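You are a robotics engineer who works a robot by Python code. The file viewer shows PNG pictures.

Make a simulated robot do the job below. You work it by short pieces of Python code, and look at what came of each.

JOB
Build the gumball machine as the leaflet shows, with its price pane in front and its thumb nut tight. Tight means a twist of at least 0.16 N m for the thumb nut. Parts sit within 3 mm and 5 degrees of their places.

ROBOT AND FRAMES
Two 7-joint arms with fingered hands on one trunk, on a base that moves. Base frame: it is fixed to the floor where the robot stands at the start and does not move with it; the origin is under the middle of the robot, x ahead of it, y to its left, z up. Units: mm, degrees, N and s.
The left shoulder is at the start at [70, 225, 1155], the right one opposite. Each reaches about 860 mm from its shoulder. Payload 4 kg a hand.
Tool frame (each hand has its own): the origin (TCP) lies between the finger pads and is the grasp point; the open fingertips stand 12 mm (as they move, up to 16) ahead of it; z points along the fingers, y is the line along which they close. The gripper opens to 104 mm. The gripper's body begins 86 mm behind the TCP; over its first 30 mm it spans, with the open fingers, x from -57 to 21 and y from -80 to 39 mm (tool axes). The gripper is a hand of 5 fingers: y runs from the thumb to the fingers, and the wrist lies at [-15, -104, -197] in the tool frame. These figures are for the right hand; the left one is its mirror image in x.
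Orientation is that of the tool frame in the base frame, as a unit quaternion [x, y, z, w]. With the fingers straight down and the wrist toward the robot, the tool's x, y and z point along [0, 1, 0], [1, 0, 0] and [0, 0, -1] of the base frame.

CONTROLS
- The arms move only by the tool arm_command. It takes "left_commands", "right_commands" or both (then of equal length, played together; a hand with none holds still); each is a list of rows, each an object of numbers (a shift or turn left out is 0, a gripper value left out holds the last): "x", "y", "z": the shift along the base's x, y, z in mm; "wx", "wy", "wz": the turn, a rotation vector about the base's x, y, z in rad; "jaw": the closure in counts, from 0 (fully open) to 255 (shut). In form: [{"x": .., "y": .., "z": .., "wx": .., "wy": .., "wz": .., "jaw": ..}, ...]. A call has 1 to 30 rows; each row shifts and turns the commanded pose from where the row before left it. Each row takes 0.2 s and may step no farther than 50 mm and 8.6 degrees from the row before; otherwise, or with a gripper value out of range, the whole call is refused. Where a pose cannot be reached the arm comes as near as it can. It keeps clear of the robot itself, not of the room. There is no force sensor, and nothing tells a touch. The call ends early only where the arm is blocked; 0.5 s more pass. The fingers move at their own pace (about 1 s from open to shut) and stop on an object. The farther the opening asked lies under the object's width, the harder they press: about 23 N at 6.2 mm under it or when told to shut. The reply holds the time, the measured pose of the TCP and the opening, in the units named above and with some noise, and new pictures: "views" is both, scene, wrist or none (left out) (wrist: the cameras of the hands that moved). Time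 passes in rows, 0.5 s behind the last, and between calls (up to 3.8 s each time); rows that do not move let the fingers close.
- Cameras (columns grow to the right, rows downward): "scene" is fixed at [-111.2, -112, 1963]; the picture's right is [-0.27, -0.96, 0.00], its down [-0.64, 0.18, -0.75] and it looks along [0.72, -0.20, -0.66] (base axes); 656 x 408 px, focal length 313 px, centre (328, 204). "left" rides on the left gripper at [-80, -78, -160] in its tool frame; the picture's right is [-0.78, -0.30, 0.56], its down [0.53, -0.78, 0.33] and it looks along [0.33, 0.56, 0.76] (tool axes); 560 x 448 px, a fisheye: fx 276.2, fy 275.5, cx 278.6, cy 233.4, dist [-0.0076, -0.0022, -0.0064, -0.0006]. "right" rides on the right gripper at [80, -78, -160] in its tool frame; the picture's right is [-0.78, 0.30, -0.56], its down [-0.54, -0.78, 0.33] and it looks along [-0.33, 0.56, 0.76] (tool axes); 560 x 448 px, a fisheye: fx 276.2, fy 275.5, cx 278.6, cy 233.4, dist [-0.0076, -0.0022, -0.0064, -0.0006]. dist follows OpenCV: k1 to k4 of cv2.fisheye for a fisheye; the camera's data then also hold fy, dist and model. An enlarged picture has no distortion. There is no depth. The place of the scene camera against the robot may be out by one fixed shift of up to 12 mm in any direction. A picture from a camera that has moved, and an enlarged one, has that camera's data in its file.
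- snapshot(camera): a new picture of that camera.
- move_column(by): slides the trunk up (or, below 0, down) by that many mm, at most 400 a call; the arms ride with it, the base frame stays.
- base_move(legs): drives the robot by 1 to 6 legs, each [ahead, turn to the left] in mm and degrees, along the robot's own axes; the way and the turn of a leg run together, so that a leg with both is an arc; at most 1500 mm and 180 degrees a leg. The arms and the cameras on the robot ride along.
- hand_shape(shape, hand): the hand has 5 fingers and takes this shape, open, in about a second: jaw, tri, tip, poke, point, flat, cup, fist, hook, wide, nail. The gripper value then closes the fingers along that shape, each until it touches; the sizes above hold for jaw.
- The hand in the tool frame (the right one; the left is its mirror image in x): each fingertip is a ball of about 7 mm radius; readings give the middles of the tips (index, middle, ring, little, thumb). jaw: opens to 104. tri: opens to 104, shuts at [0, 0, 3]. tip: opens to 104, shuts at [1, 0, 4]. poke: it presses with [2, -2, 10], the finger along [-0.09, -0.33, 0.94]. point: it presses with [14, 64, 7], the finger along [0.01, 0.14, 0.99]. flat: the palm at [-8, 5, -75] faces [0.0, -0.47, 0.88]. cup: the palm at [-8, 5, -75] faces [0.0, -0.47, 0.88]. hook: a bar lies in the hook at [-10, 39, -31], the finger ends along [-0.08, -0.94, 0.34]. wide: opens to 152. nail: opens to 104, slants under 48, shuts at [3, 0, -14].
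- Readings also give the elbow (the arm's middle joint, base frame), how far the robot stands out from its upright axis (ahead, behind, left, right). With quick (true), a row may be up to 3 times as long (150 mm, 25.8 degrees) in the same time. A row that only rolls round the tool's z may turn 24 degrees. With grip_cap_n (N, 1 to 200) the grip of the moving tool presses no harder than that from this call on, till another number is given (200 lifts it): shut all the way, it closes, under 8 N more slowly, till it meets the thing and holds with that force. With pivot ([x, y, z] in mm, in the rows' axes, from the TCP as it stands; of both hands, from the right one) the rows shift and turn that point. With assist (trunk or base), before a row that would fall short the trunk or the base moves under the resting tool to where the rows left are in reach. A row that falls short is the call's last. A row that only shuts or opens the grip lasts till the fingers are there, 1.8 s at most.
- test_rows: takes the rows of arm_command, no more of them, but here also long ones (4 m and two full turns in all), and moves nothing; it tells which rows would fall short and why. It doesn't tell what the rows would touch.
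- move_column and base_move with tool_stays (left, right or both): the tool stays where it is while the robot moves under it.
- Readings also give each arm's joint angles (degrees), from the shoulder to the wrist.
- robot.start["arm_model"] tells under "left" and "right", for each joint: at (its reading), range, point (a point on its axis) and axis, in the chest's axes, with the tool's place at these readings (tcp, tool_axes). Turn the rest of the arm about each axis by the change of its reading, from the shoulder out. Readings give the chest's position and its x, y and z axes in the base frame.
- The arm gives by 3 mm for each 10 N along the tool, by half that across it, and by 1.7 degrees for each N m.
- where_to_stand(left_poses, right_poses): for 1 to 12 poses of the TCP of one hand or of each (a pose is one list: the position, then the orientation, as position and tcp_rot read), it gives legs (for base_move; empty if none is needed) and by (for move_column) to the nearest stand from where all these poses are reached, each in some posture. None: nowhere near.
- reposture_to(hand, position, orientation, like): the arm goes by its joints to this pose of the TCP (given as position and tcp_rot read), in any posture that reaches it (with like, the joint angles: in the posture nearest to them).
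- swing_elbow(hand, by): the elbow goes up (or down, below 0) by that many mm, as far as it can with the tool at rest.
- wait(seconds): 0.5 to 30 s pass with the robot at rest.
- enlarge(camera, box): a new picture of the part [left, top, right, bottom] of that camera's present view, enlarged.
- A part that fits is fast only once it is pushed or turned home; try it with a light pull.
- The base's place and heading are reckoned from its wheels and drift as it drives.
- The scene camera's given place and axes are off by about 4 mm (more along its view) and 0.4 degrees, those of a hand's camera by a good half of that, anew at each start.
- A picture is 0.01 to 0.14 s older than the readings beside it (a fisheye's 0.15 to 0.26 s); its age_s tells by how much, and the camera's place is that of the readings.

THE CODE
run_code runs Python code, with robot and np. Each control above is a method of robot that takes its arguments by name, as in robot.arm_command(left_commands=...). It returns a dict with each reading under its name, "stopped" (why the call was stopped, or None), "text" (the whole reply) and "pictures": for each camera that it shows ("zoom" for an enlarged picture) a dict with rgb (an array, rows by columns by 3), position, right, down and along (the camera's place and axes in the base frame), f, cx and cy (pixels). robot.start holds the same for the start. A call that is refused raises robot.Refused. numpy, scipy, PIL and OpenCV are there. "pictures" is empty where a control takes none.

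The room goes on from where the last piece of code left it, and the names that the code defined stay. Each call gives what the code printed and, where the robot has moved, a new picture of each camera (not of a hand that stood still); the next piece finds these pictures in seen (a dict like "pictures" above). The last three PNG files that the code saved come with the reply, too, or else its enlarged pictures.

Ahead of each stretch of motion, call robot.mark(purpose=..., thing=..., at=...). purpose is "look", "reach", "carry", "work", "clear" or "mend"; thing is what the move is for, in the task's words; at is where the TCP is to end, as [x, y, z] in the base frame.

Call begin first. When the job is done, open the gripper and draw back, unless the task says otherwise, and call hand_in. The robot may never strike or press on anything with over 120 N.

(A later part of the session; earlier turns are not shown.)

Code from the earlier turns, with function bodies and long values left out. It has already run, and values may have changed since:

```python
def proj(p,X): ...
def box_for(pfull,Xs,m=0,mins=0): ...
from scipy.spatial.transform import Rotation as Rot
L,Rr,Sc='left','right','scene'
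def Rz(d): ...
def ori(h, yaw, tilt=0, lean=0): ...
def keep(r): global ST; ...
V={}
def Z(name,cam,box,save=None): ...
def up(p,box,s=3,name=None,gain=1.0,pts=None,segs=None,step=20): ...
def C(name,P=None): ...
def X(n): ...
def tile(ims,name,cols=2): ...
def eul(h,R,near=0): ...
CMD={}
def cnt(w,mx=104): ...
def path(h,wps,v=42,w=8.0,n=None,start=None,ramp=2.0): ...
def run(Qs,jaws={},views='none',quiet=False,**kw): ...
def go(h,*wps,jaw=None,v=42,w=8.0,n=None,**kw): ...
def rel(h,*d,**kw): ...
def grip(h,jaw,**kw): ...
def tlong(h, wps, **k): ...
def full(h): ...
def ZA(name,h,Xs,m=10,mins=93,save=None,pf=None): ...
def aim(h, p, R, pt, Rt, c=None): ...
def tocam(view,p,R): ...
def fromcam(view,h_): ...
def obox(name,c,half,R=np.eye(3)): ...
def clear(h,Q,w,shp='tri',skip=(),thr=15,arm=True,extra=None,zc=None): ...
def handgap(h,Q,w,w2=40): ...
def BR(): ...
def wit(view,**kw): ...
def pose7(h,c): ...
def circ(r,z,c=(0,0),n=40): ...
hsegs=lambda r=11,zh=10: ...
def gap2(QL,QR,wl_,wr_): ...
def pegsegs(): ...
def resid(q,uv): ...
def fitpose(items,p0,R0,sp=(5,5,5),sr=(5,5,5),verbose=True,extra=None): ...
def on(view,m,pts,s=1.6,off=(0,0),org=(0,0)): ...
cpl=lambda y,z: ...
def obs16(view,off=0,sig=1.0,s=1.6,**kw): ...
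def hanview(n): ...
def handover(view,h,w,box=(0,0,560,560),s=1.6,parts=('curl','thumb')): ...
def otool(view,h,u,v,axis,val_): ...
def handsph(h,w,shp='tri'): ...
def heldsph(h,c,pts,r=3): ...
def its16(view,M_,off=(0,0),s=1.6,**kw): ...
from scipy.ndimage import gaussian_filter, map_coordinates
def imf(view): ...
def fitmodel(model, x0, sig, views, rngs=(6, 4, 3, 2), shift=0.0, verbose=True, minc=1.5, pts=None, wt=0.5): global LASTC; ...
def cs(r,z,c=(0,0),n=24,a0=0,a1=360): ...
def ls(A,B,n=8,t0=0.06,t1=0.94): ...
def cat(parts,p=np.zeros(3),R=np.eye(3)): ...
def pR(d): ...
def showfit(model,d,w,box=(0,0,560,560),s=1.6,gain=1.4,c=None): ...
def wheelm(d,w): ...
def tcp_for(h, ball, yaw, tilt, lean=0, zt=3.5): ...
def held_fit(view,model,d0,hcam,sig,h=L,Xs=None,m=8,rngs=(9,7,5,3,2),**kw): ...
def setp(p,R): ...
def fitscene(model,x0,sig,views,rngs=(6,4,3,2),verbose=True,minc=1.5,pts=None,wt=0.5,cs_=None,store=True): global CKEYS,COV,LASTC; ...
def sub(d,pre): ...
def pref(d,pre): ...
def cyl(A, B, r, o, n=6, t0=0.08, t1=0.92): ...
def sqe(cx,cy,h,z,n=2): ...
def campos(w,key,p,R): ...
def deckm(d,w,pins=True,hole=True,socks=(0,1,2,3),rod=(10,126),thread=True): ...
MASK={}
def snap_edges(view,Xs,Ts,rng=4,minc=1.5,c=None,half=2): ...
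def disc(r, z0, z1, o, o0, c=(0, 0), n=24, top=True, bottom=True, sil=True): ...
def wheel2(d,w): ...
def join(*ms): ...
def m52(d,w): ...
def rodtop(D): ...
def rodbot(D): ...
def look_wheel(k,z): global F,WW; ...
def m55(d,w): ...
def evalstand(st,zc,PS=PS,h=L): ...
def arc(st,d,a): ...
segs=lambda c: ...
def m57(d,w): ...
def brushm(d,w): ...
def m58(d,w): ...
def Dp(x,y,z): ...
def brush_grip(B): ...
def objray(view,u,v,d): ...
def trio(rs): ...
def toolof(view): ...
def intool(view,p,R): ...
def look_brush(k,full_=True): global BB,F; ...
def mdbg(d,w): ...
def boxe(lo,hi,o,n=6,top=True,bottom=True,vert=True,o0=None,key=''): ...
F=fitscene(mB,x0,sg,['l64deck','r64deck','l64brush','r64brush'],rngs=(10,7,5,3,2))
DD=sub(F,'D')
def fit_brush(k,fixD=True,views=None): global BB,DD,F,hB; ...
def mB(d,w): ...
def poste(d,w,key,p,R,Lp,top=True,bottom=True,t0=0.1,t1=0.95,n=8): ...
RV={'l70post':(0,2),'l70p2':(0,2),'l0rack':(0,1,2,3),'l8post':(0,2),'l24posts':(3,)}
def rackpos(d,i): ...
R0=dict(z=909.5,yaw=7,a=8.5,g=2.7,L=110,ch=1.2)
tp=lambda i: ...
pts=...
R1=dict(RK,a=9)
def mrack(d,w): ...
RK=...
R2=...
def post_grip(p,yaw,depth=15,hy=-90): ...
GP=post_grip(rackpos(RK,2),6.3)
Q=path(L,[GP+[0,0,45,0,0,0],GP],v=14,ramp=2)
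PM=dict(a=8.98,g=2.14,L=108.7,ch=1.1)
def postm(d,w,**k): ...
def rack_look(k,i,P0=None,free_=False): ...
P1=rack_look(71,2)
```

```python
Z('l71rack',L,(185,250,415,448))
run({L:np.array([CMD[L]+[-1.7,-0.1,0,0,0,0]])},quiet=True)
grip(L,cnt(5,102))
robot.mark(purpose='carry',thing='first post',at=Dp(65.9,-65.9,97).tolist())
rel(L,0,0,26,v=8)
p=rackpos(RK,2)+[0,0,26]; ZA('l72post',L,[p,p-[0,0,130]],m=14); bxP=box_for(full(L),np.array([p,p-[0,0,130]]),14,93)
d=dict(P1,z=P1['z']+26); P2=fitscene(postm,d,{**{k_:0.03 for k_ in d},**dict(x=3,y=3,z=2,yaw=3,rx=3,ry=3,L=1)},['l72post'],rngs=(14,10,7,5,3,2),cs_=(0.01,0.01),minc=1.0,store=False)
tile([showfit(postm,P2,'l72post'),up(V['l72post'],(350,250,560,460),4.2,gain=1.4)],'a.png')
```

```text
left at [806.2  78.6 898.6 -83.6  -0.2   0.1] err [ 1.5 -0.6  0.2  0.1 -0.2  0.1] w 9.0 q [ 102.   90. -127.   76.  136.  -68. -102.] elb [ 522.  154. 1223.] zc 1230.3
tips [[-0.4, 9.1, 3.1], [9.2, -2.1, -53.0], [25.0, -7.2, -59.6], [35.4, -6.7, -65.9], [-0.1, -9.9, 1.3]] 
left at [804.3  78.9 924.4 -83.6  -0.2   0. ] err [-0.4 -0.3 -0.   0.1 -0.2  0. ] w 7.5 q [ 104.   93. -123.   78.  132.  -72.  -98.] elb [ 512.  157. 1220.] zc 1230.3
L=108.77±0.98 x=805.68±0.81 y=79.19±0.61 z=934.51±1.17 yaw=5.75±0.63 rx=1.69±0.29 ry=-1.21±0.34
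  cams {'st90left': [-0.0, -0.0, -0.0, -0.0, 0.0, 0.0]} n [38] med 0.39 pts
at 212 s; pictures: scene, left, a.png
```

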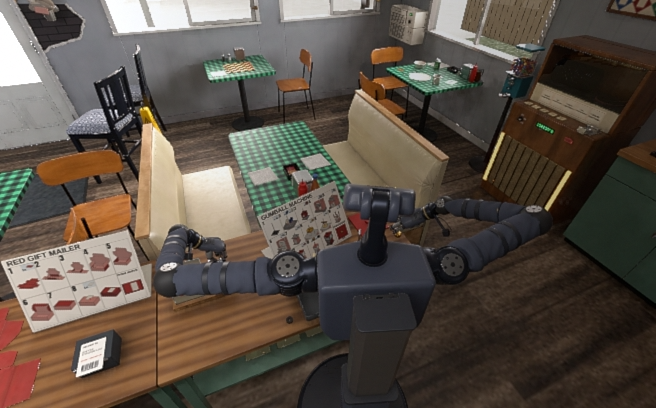

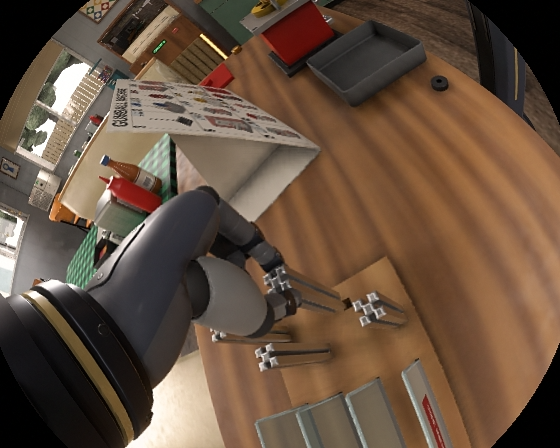

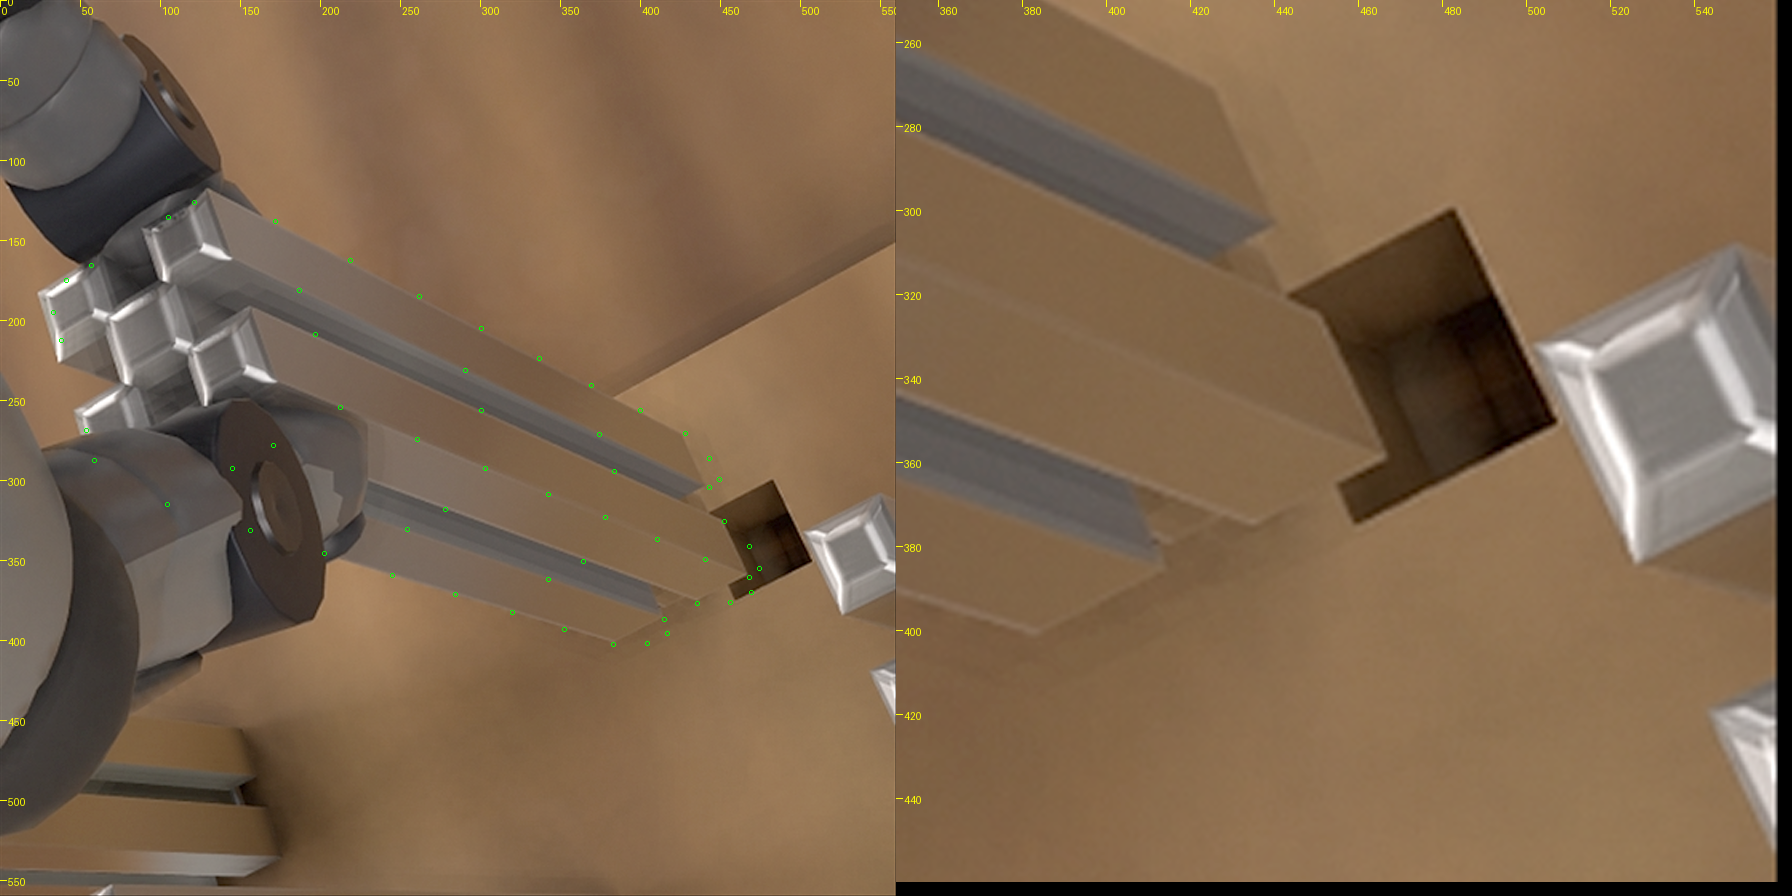

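```python
def ppt(x,y,z): return lambda d:(lambda p,R:p+R@np.array([x*d['a'],y*d['a'],-z*d['L']]))(*pR(d))
MASK['l72post']=[[(0,275),(120,262),(160,245),(235,270),(235,350),(200,390),(0,540)]]
pp=[('l72post',ppt(0,0,0),(96,211)),('l72post',ppt(-1,-1,1),(426,272)),('l72post',ppt(-1,1,1),(466,359)),('l72post',ppt(1,1,1),(384,400))]
P2=fitscene(postm,P2,{**{k_:0.03 for k_ in d},**dict(x=3,y=3,z=2,yaw=3,rx=3,ry=3,L=1)},['l72post'],rngs=(0,4,3,2),pts=pp,cs_=(0.01,0.01),minc=1.0,store=False)
hP=tocam('l72post',*pR(P2)); pt,Rt=intool('l72post',*pR(P2)); print((pt+Rt@[0,0,-15]).round(2),Rt[:,2].round(3))
SOCK={'FR':(1,-1),'NR':(-1,-1),'FL':(1,1),'NL':(-1,1)}
def sock(n,z=0): return Dp(SOCK[n][0]*DD['q'],SOCK[n][1]*DD['q'],z)
def toolc(view): pt,Rt=toolof(view); return np.r_[pt,eul(V[view]['cam'],Rt,CMD[V[view]['cam']][3])]
ABOVE=aim(L,*pR(P2),sock('FR',108.7+26),Rz(DD['yaw']),c=toolc('l72post')); print(ABOVE.round(1))
def post_sph(d): p,R=pR(d); return heldsph(L,CMD[L],np.array([(0,0,-z) for z in range(30,126,12)])@R.T+p,r=12)
wp=[(802,50,980,-83,0,0),(787,-110,1045,-83,0,0),(778,-300,1062,-83.5,0,0),(765,-460,1060,-84,0,0),ABOVE]
Q=path(L,wp,v=44); clear(L,Q,10,shp='tip',thr=40,extra=post_sph(P2),skip=('post2',)); handgap(L,Q,10); t=tlong(L,wp+[ABOVE-[0,0,28,0,0,0]]); print(t)
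```

```text
L=108.89±0.94 x=806.10±0.71 y=79.27±0.55 z=933.51±1.18 yaw=6.50±0.41 rx=0.55±0.22 ry=-2.25±0.26
  cams {'st90left': [-0.0, -0.0, -0.0, -0.0, 0.0, -0.0]} n [35] med 0.5 pts [ 0.2 -0.3 -0.2 -0.3  0.7 -0.1 -0.2  0.6]
[ 0.84 -0.13  5.62] [-0.04  0.01 -1.  ]
[ 755.8 -542.  1045.8  -84.3    2.     0.3]
clear: held/deck 9@17, held/rackb 18@0, held/leaflet 22@6, held/bodyR 23@17, held/bodyB 23@17, held/post1 33@0, held/wheel 35@16, held/table 37@0, held/post0 38@0, thumb/post0 38@0, thumb/post1 40@0
gap to other hand [87. 17.]
19 rows: every row is in reach
at 212 s; pictures: scene
```

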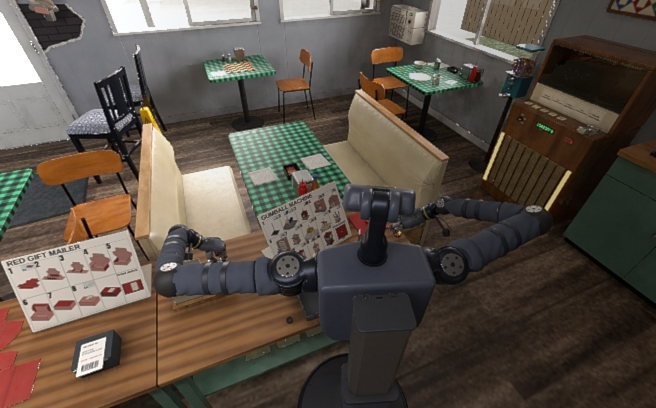

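```python
go(L,*wp,v=44)
def look_post(k,n):
    pf=full(L); V['tmp']=pf; p,R=fromcam('tmp',hP); bot=p+R@[0,0,-122]; s=sock(n)
    ZA(f'l{k}post',L,[p,bot,s],m=14,pf=pf); ZA(f'l{k}sock',L,[bot,s],m=8,pf=pf); ZA(f'l{k}deck',L,np.array([Dp(sx*75,sy*75,0) for sx in(1,-1) for sy in(1,-1)]),m=4,pf=pf)
    pf=full(Rr); ZA(f'r{k}post',Rr,[p,bot,s],m=12,pf=pf); ZA(f'r{k}sock',Rr,[bot+[0,0,20],s],m=8,pf=pf); Z(f'r{k}deck',Rr,(150,50,320,220))
    return dict(PM,**setp(*fromcam(f'l{k}post',hP)))
Pn=look_post(73,'FR')
def mP0(d,w): return join(deckm(sub(d,'D'),w,hole=False,rod=(45,126)),postm(sub(d,'P'),w))
x0={**pref(DD,'D'),**pref(Pn,'P')}
tile([showfit(mP0,x0,w,s=1.1,c=C(w)) for w in ['l73post','l73sock','l73deck','r73post','r73sock','r73deck']],'a.png',cols=3)
tile([up(V[w],(130,130,430,430),3,gain=1.4) for w in('l73sock','r73sock')],'b.png')
```

```text
left at [ 756.1 -543.4 1045.3  -84.3    2.1    0.4] err [ 0.3 -1.4 -0.5  0.1  0.   0.1] w 5.9 q [ 106.   22. -106.  104.   97.  -40.   10.] elb [ 754. -133. 1310.] zc 1230.5
at 216 s; pictures: scene, left, a.png, b.png
```

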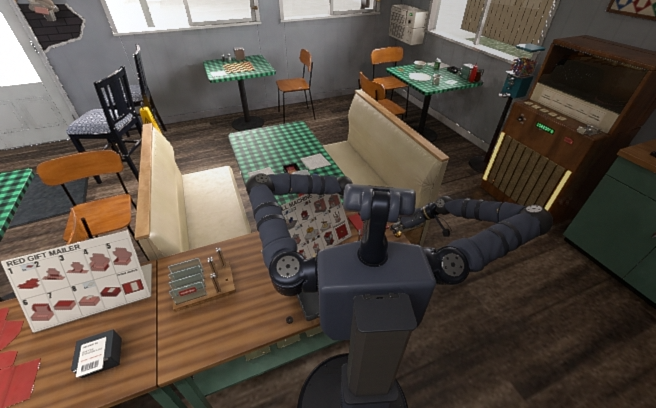

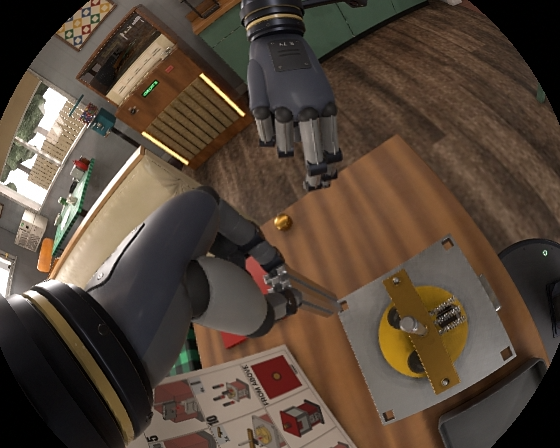

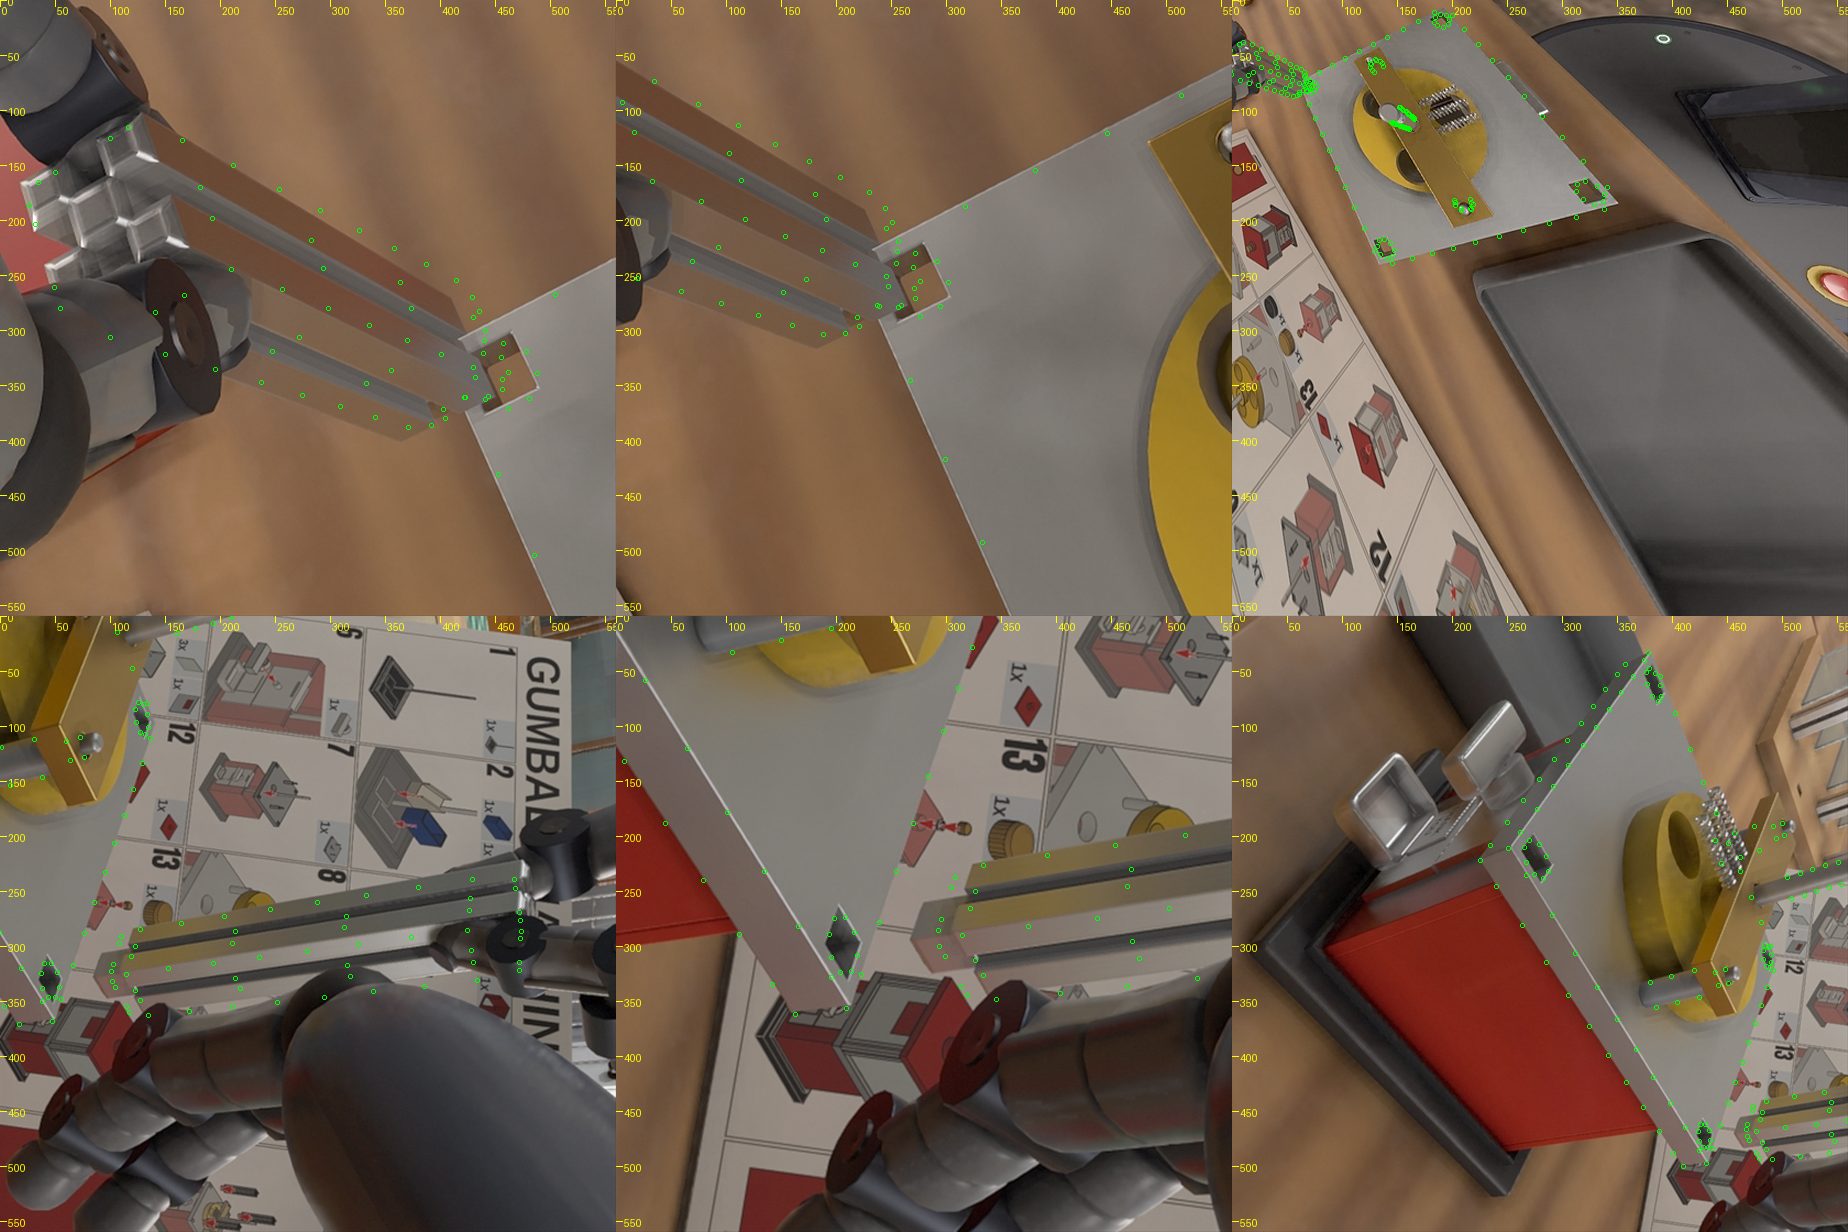

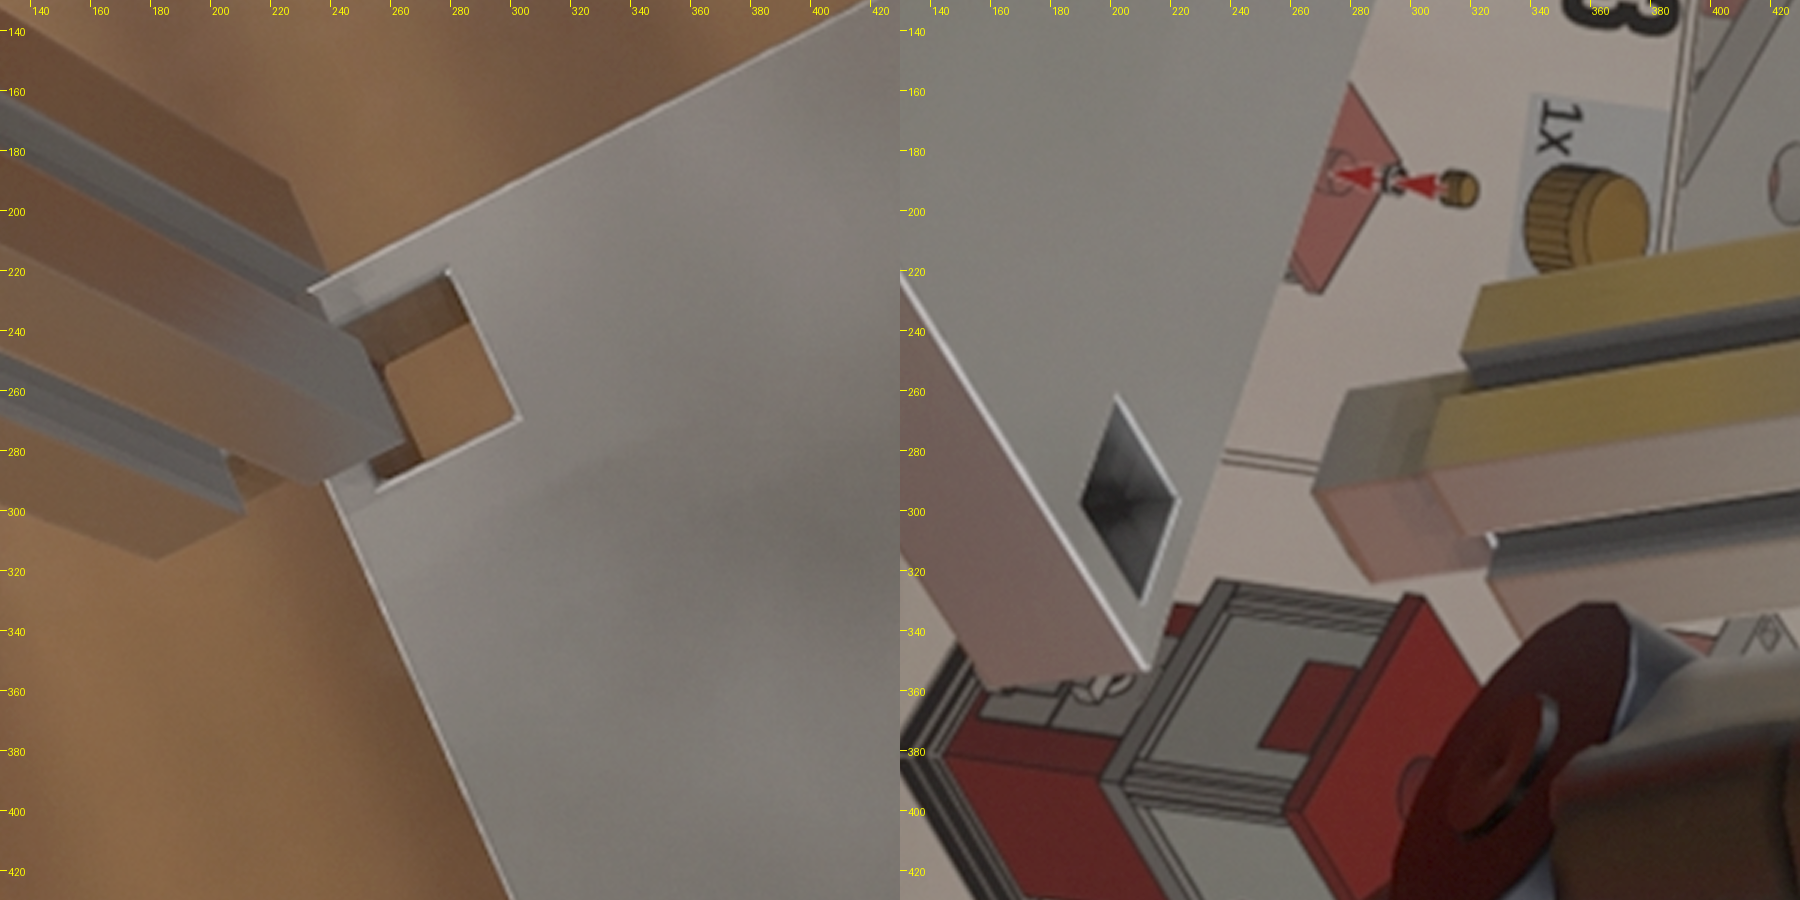

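```python
grip(L,255)
Pn=look_post(74,'FR'); x0={**pref(DD,'D'),**pref(Pn,'P')}
tile([up(V[w],(0,0,560,560),1.6,gain=1.4,step=50) for w in('l74post','r74post')],'a.png')
tile([up(V[w],(130,130,430,430),3,gain=1.4) for w in('l74sock','r74sock')],'b.png')
```

```text
left at [ 756.2 -543.2 1045.1  -84.3    2.     0.4] err [ 0.4 -1.2 -0.7  0.1 -0.1  0.1] w 4.5 q [ 106.   22. -106.  104.   97.  -39.   10.] elb [ 754. -133. 1310.] zc 1230.5
tips [[-0.2, 8.5, 4.3], [8.0, -2.3, -56.6], [25.2, -4.7, -65.4], [36.8, -6.4, -69.9], [-1.3, -7.8, 2.0]]
at 216 s; pictures: scene, a.png, b.png
```

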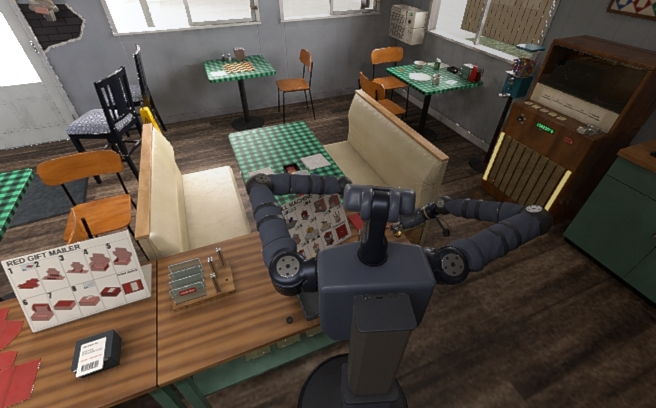

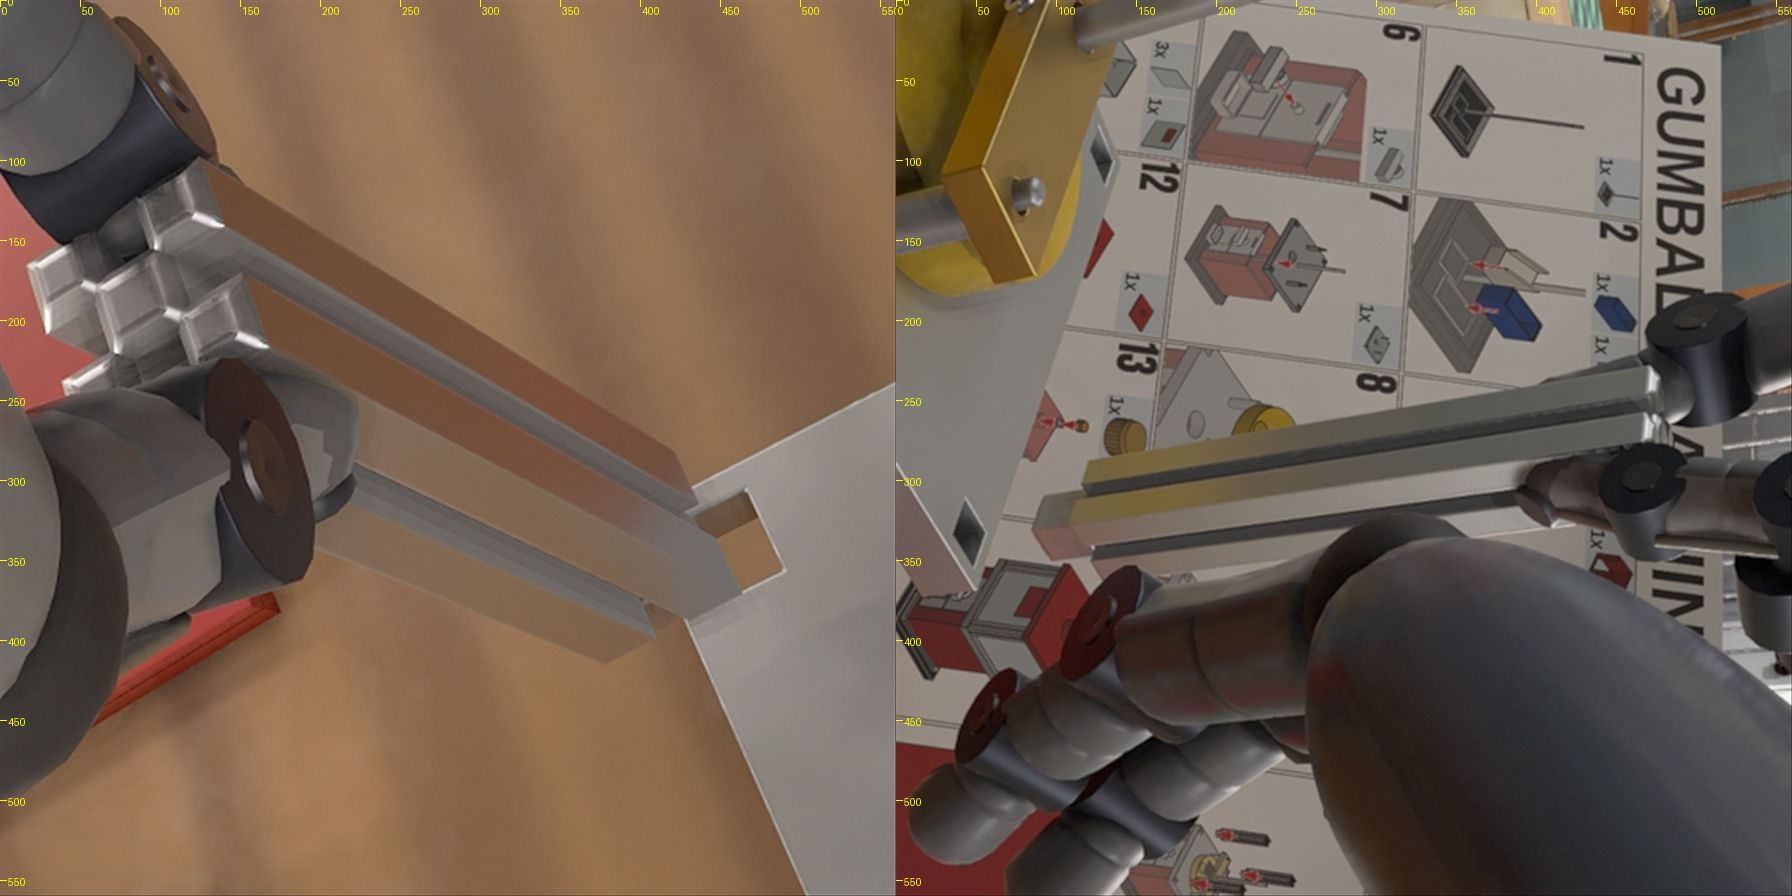

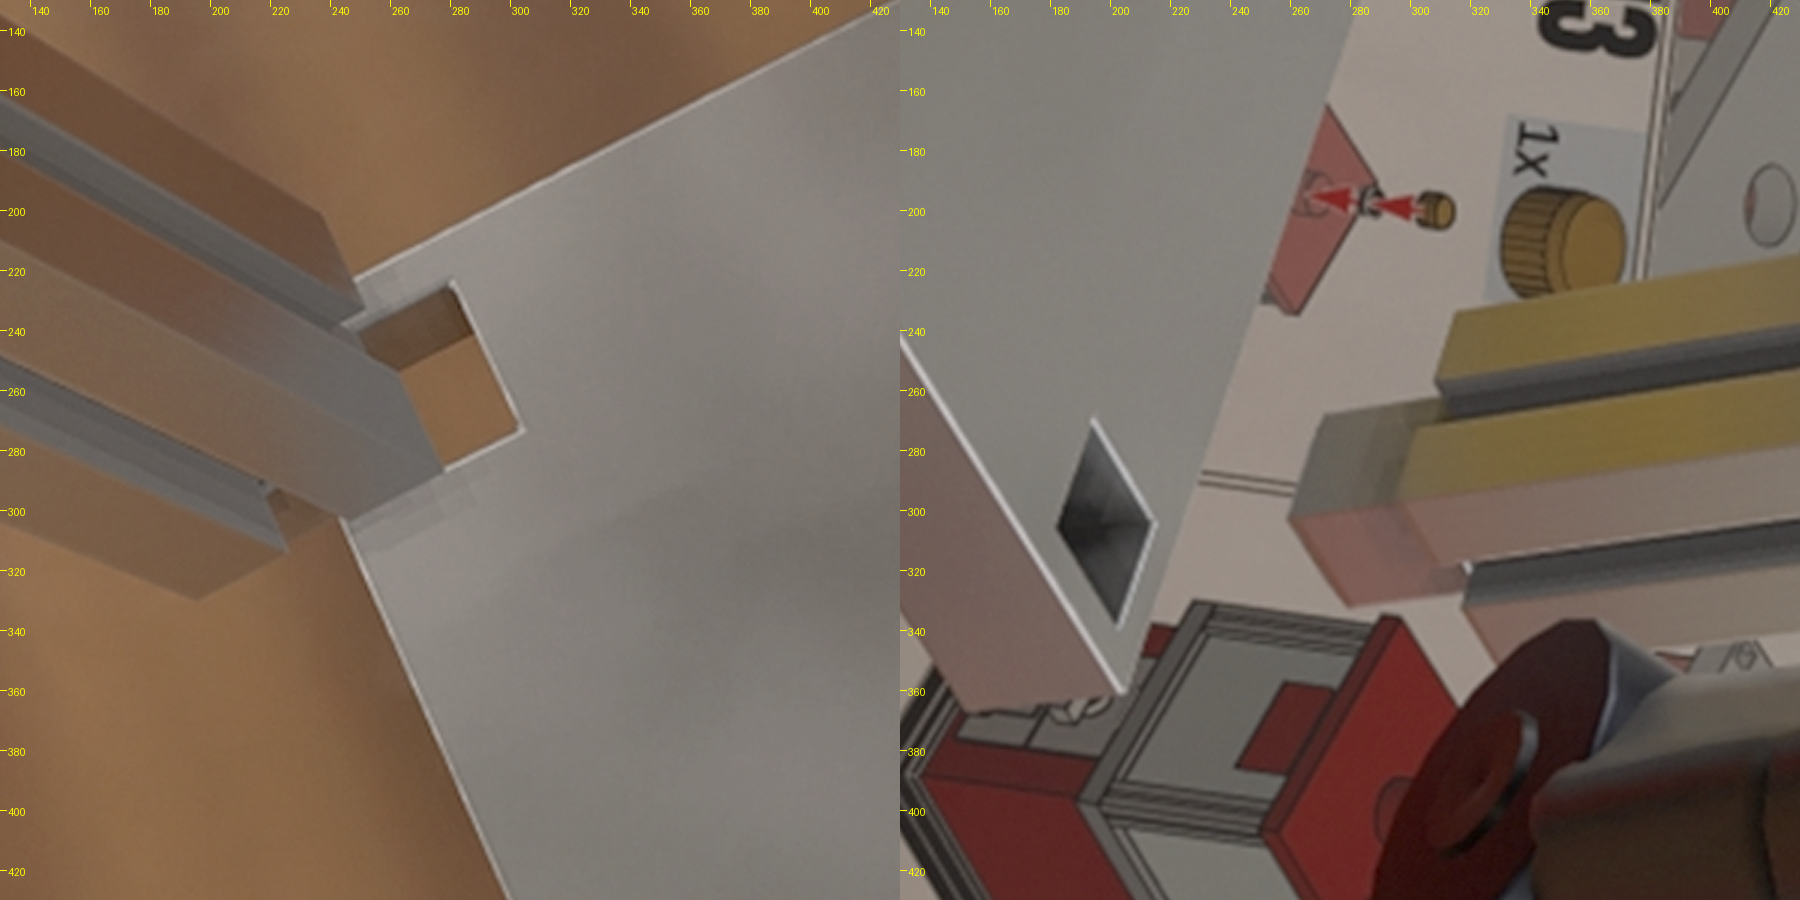

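```python
PM.update(tw=4.9,tl=11.5)
def postm(d,w,key='post',**k):
    p,R=pR(d); E=poste(d,w,key,p,R,d['L'],top=w[0]=='l',t0=0.22,**k)
    if w[0]=='r' and d.get('tl',0)>0:
        o,o0=campos(w,key,p,R); E=join(E,cat(boxe((-d['tw'],-d['tw'],-d['L']-d['tl']),(d['tw'],d['tw'],-d['L']-3),o,n=3,top=False,o0=o0,key='ten'),p,R))
    return E
def escore(w,Xs,Ts,c=None):
    c=c or C(w); im=imf(w); U=proj(c,Xs); T=proj(c,Ts)-U; T/=np.linalg.norm(T,axis=1)[:,None]+1e-12; N=np.c_[-T[:,1],T[:,0]]
    ok=(U>4).all(1)&(U[:,0]<im.shape[1]-4)&(U[:,1]<im.shape[0]-4)
    f=lambda P:np.stack([map_coordinates(im[...,ch],[P[:,1]-0.5,P[:,0]-0.5],order=1) for ch in range(3)],1)
    g=np.linalg.norm(f(U+1.3*N)-f(U-1.3*N),axis=1); return (np.minimum(g,14)*ok).sum()
def post_search(d,views,rng=4.0,cams=None):
    p,R=pR(d); piv=p+R@[0,0,-15]; cams={w:C(w) for w in views}; E={w:postm(d,w) for w in views}; best=(-1,)
    for rx in np.arange(-rng,rng+.01,0.3):
        for ry in np.arange(-rng,rng+.01,0.3):
            D=Rot.from_euler('xy',[rx,ry],degrees=True).as_matrix(); s=sum(escore(w,(E[w][0]-piv)@D.T+piv,(E[w][1]-piv)@D.T+piv,cams[w]) for w in views)
            if s>best[0]: best=(s,rx,ry,D)
    print('search',np.round(best[:3],1)); D=best[3]; return dict(d,**setp(piv+D@(p-piv),D@R))
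PLACED={}
def mP(d,w):
    D=deckm(sub(d,'D'),w,hole=False,rod=(45,126) if w[0]=='r' else None,thread=w[0]=='r',pins=False,socks=[k for k,n in enumerate(('FL','FR','NL','NR')) if n not in PLACED])
    if w.endswith('deck'): return D
    if w.endswith('sock'):
        Dd=sub(d,'D'); p,R=pR(Dd); sx,sy=SOCK[CURS]; h=Dd['h']
        D=cat(sqe(sx*Dd['q'],sy*Dd['q'],Dd['s'],0,n=4)+[ls((sx*h,sy*h,0),(sx*h,sy*(h-45),0),6),ls((sx*h,sy*h,0),(sx*(h-45),sy*h,0),6)],p,R)
        return join(D,postm(sub(d,'P'),w))
    return postm(sub(d,'P'),w)
def tenon_err(P,n):
    p,R=pR(P); t=p+R@[0,0,-P['L']-P['tl']]; print('tenon tip - socket',(t-sock(n)).round(2),'tilt',round(P['rx'],2),round(P['ry'],2),'yaw',round(P['yaw']-DD['yaw'],2)); return t-sock(n)
def fit_post(k,n,search=3.0,freeD=False,geo=False,pts=None):
    global F,PP,hP,DD,CURS
    CURS=n; Pn=look_post(k,n); vs=[f'{h}{k}{t}' for h in 'lr' for t in('post','sock','deck')]
    x0=pref(DD,'D'); sgD={**{k_:0.02 for k_ in x0},**(pref(dict(x=1,y=1,z=.5,yaw=.3),'D') if freeD else {})}
    F=fitscene(mP,x0,sgD,[vs[2],vs[5]],rngs=(7,4,3,2),verbose=False); DD=sub(F,'D'); Pn=dict(PM,**setp(*fromcam(vs[0],hP)))
    if search: Pn=post_search(Pn,[vs[0],vs[1],vs[3],vs[4]],search)
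    x0={**pref(DD,'D'),**pref(Pn,'P')}; sg={**{k_:0.02 for k_ in x0},**pref(dict(x=1.5,y=1.5,z=2,rx=1,ry=1,yaw=3),'P'),**(pref(dict(L=1,tw=.4,tl=2,a=.2,g=.2),'P') if geo else {})}
    F=fitscene(mP,x0,sg,vs,rngs=(6,4,3,2),minc=1.0,pts=pts); PP=sub(F,'P'); hP=tocam(vs[0],*pR(PP)); e=tenon_err(PP,n)
    tile([showfit(mP,F,vs[0],s=1.1),showfit(mP,F,vs[1],box=(140,140,420,420),s=2.2),showfit(mP,F,vs[2],s=1.1),showfit(mP,F,vs[3],s=1.1),showfit(mP,F,vs[4],box=(140,140,420,420),s=2.2),showfit(mP,F,vs[5],s=1.1)],'a.png',cols=3)
    return e
e=fit_post(75,'FR',search=4.5,freeD=True,geo=True)
```

```text
search [1877.6    1.5   -1.8]
Pa=9.05±0.04 Pg=2.18±0.08 PL=108.08±0.57 Ptw=4.90±0.12 Ptl=11.69±0.34 Px=756.25±0.28 Py=-541.96±0.30 Pz=1056.20±0.53 Prx=1.43±0.15 Pry=-2.17±0.13 Pyaw=7.34±0.36
  cams {'st92left': [0.19, -0.19, -0.07, -0.06, -0.09, 0.04], 'st92right': [0.23, 0.01, 0.09, 0.0, -0.06, -0.01]} n [40, 57, 69, 56, 51, 89] med 0.21 pts 
tenon tip - socket [ 3.93  3.22 16.18] tilt 1.43 -2.17 yaw 1.74
at 216 s; pictures: a.png
```

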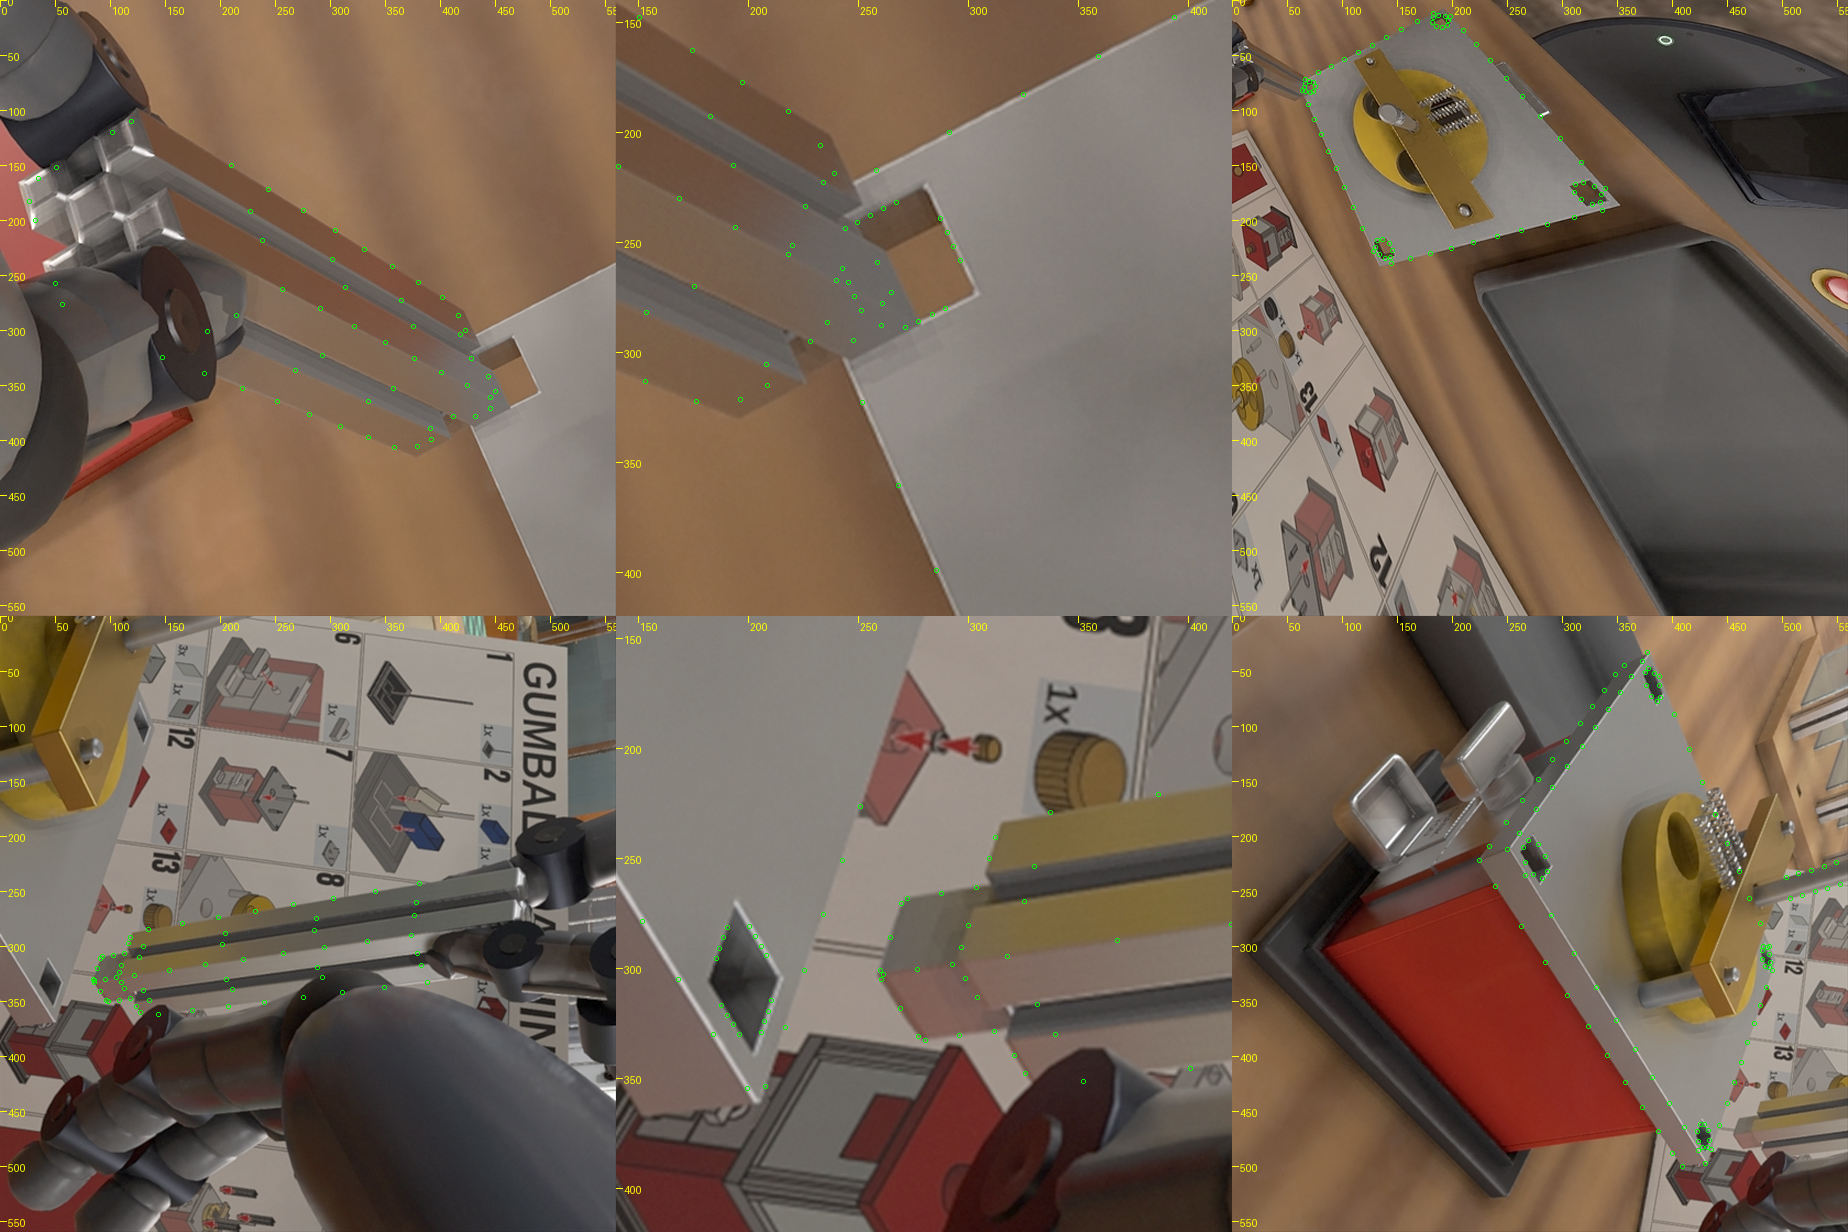

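```python
def Ppt(x,y,z): f=ppt(x,y,z); return lambda d:f(sub(d,'P'))
def Tpt(x,y): return lambda d:(lambda P:(lambda p,R:p+R@np.array([x*P['tw'],y*P['tw'],-P['L']-P['tl']]))(*pR(P)))(sub(d,'P'))
pp=[('l74sock',Ppt(-1,-1,1),(237,201)),('l74sock',Ppt(-1,1,1),(278.5,286)),('l74sock',Ppt(1,1,1),(196,330)),('r74sock',Ppt(-1,1,1),(315,234)),('r74sock',Tpt(-1,1),(272,268)),('r74sock',Tpt(-1,-1),(259.5,303)),('r74sock',Tpt(1,-1),(280,332))]
vs=[f'{h}75{t}' for h in 'lr' for t in('post','sock','deck')]
x0=dict(F); sg={**{k_:0.02 for k_ in x0},**pref(dict(x=1.5,y=1.5,z=2,rx=1,ry=1,yaw=3,L=1,tw=.4,tl=2,a=.2,g=.2),'P')}
F=fitscene(mP,x0,sg,vs,rngs=(3,3,2),minc=1.0,pts=pp); PP=sub(F,'P'); e=tenon_err(PP,'FR')
tile([showfit(mP,F,vs[1],box=(140,140,420,420),s=3.2),showfit(mP,F,vs[4],box=(140,140,420,420),s=3.2)],'a.png')
```

```text
Pa=8.98±0.04 Pg=2.19±0.08 PL=109.41±0.50 Ptw=4.94±0.08 Ptl=11.49±0.21 Px=756.82±0.31 Py=-541.25±0.29 Pz=1056.94±0.51 Prx=1.68±0.13 Pry=-2.11±0.12 Pyaw=7.43±0.31
  cams {'st92left': [-0.16, 0.1, 0.08, 0.01, 0.11, -0.07], 'st92right': [0.23, -0.1, 0.4, -0.04, -0.05, -0.05]} n [45, 55, 48, 49, 53, 85] med 0.28 pts [-0.6 -0.  -0.1  0.8 -0.2  0.1 -0.  -0.4 -0.6  0.1  0.7 -0.4 -0.3  0.5]
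tenon tip - socket [ 4.41  4.48 15.81] tilt 1.68 -2.11 yaw 1.82
at 216 s; pictures: a.png
```

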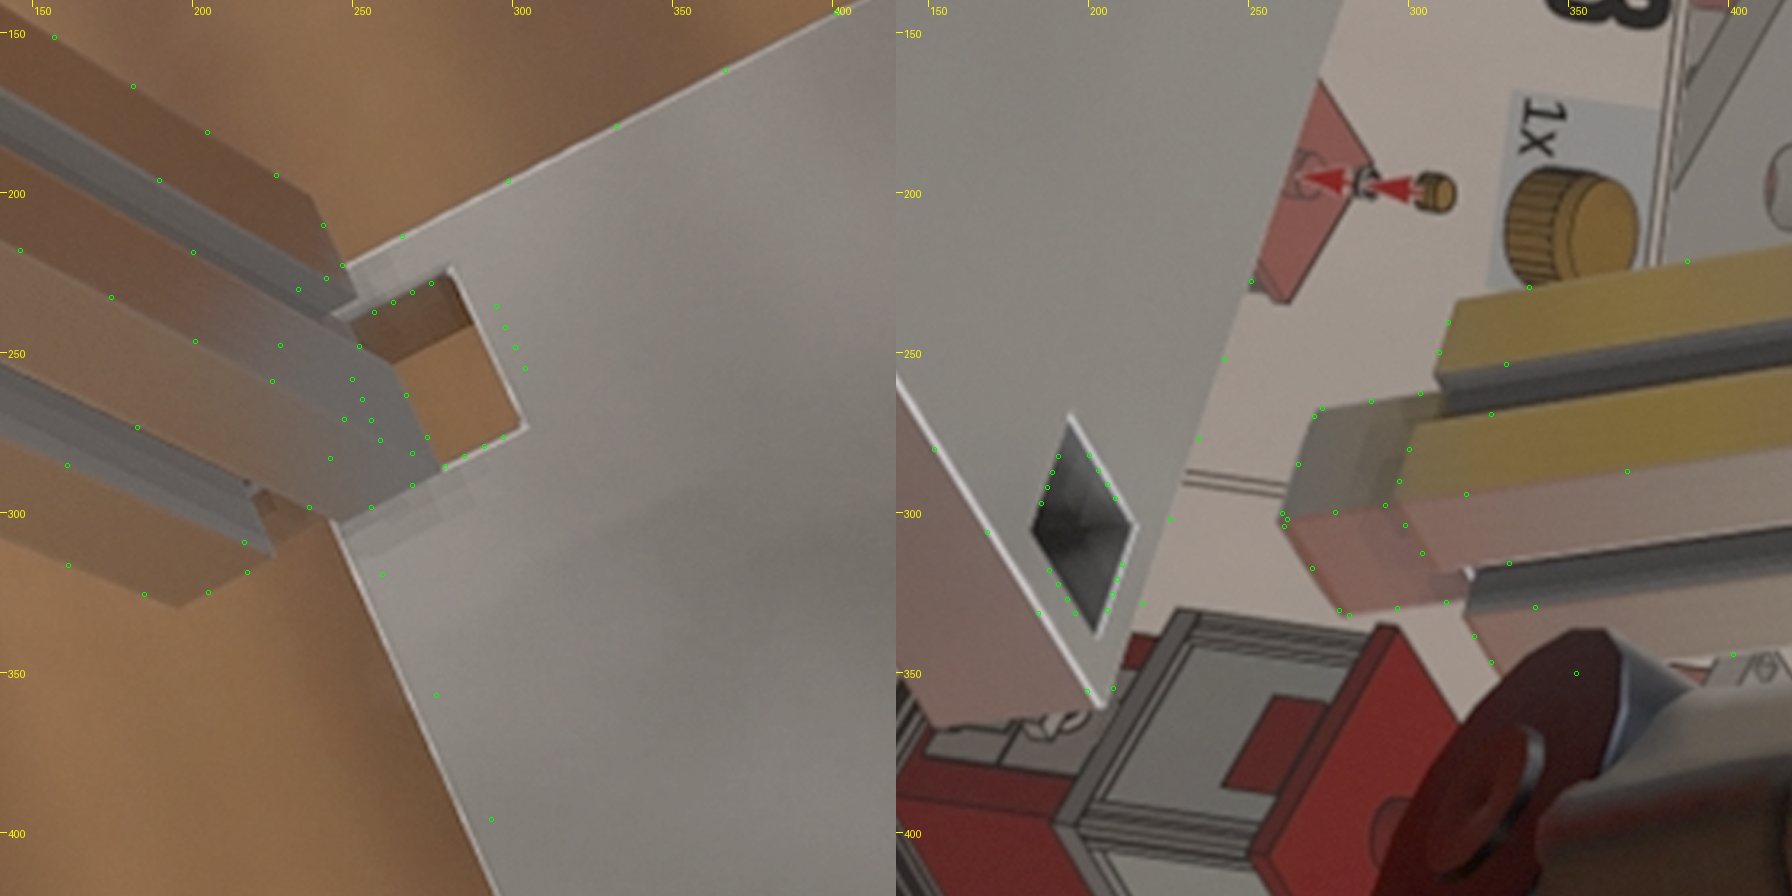

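```python
for w in ['l74post','l74sock','l74deck','l75post','l75sock','l75deck','r74sock','r75post','r75sock','r75deck']: print(w,V[w]['st'],np.round(V[w]['position'],2),np.round(V[w]['along'],4),V[w].get('age_s'))
print(np.abs(V['l74sock']['rgb'].astype(float)-V['l75sock']['rgb']).mean())
```

```text
l74post 92 [ 675.3 -471.2 1207.9] [ 0.36 -0.53 -0.77] 0.194
l74sock 92 [ 675.3 -471.2 1207.9] [ 0.36 -0.53 -0.77] 0.194
l74deck 92 [ 675.3 -471.2 1207.9] [ 0.36 -0.53 -0.77] 0.194
l75post 92 [ 675.3 -471.2 1207.9] [ 0.36 -0.53 -0.77] 0.194
l75sock 92 [ 675.3 -471.2 1207.9] [ 0.36 -0.53 -0.77] 0.194
l75deck 92 [ 675.3 -471.2 1207.9] [ 0.36 -0.53 -0.77] 0.194
r74sock 92 [ 570.6 -780.7 1083.6] [ 0.66  0.57 -0.49] 0.251
r75post 92 [ 570.6 -780.7 1083.6] [ 0.66  0.57 -0.49] 0.251
r75sock 92 [ 570.6 -780.7 1083.6] [ 0.66  0.57 -0.49] 0.251
r75deck 92 [ 570.6 -780.7 1083.6] [ 0.66  0.57 -0.49] 0.251
1.3547714710884353
at 216 s; pictures: none, as the robot has not moved
```

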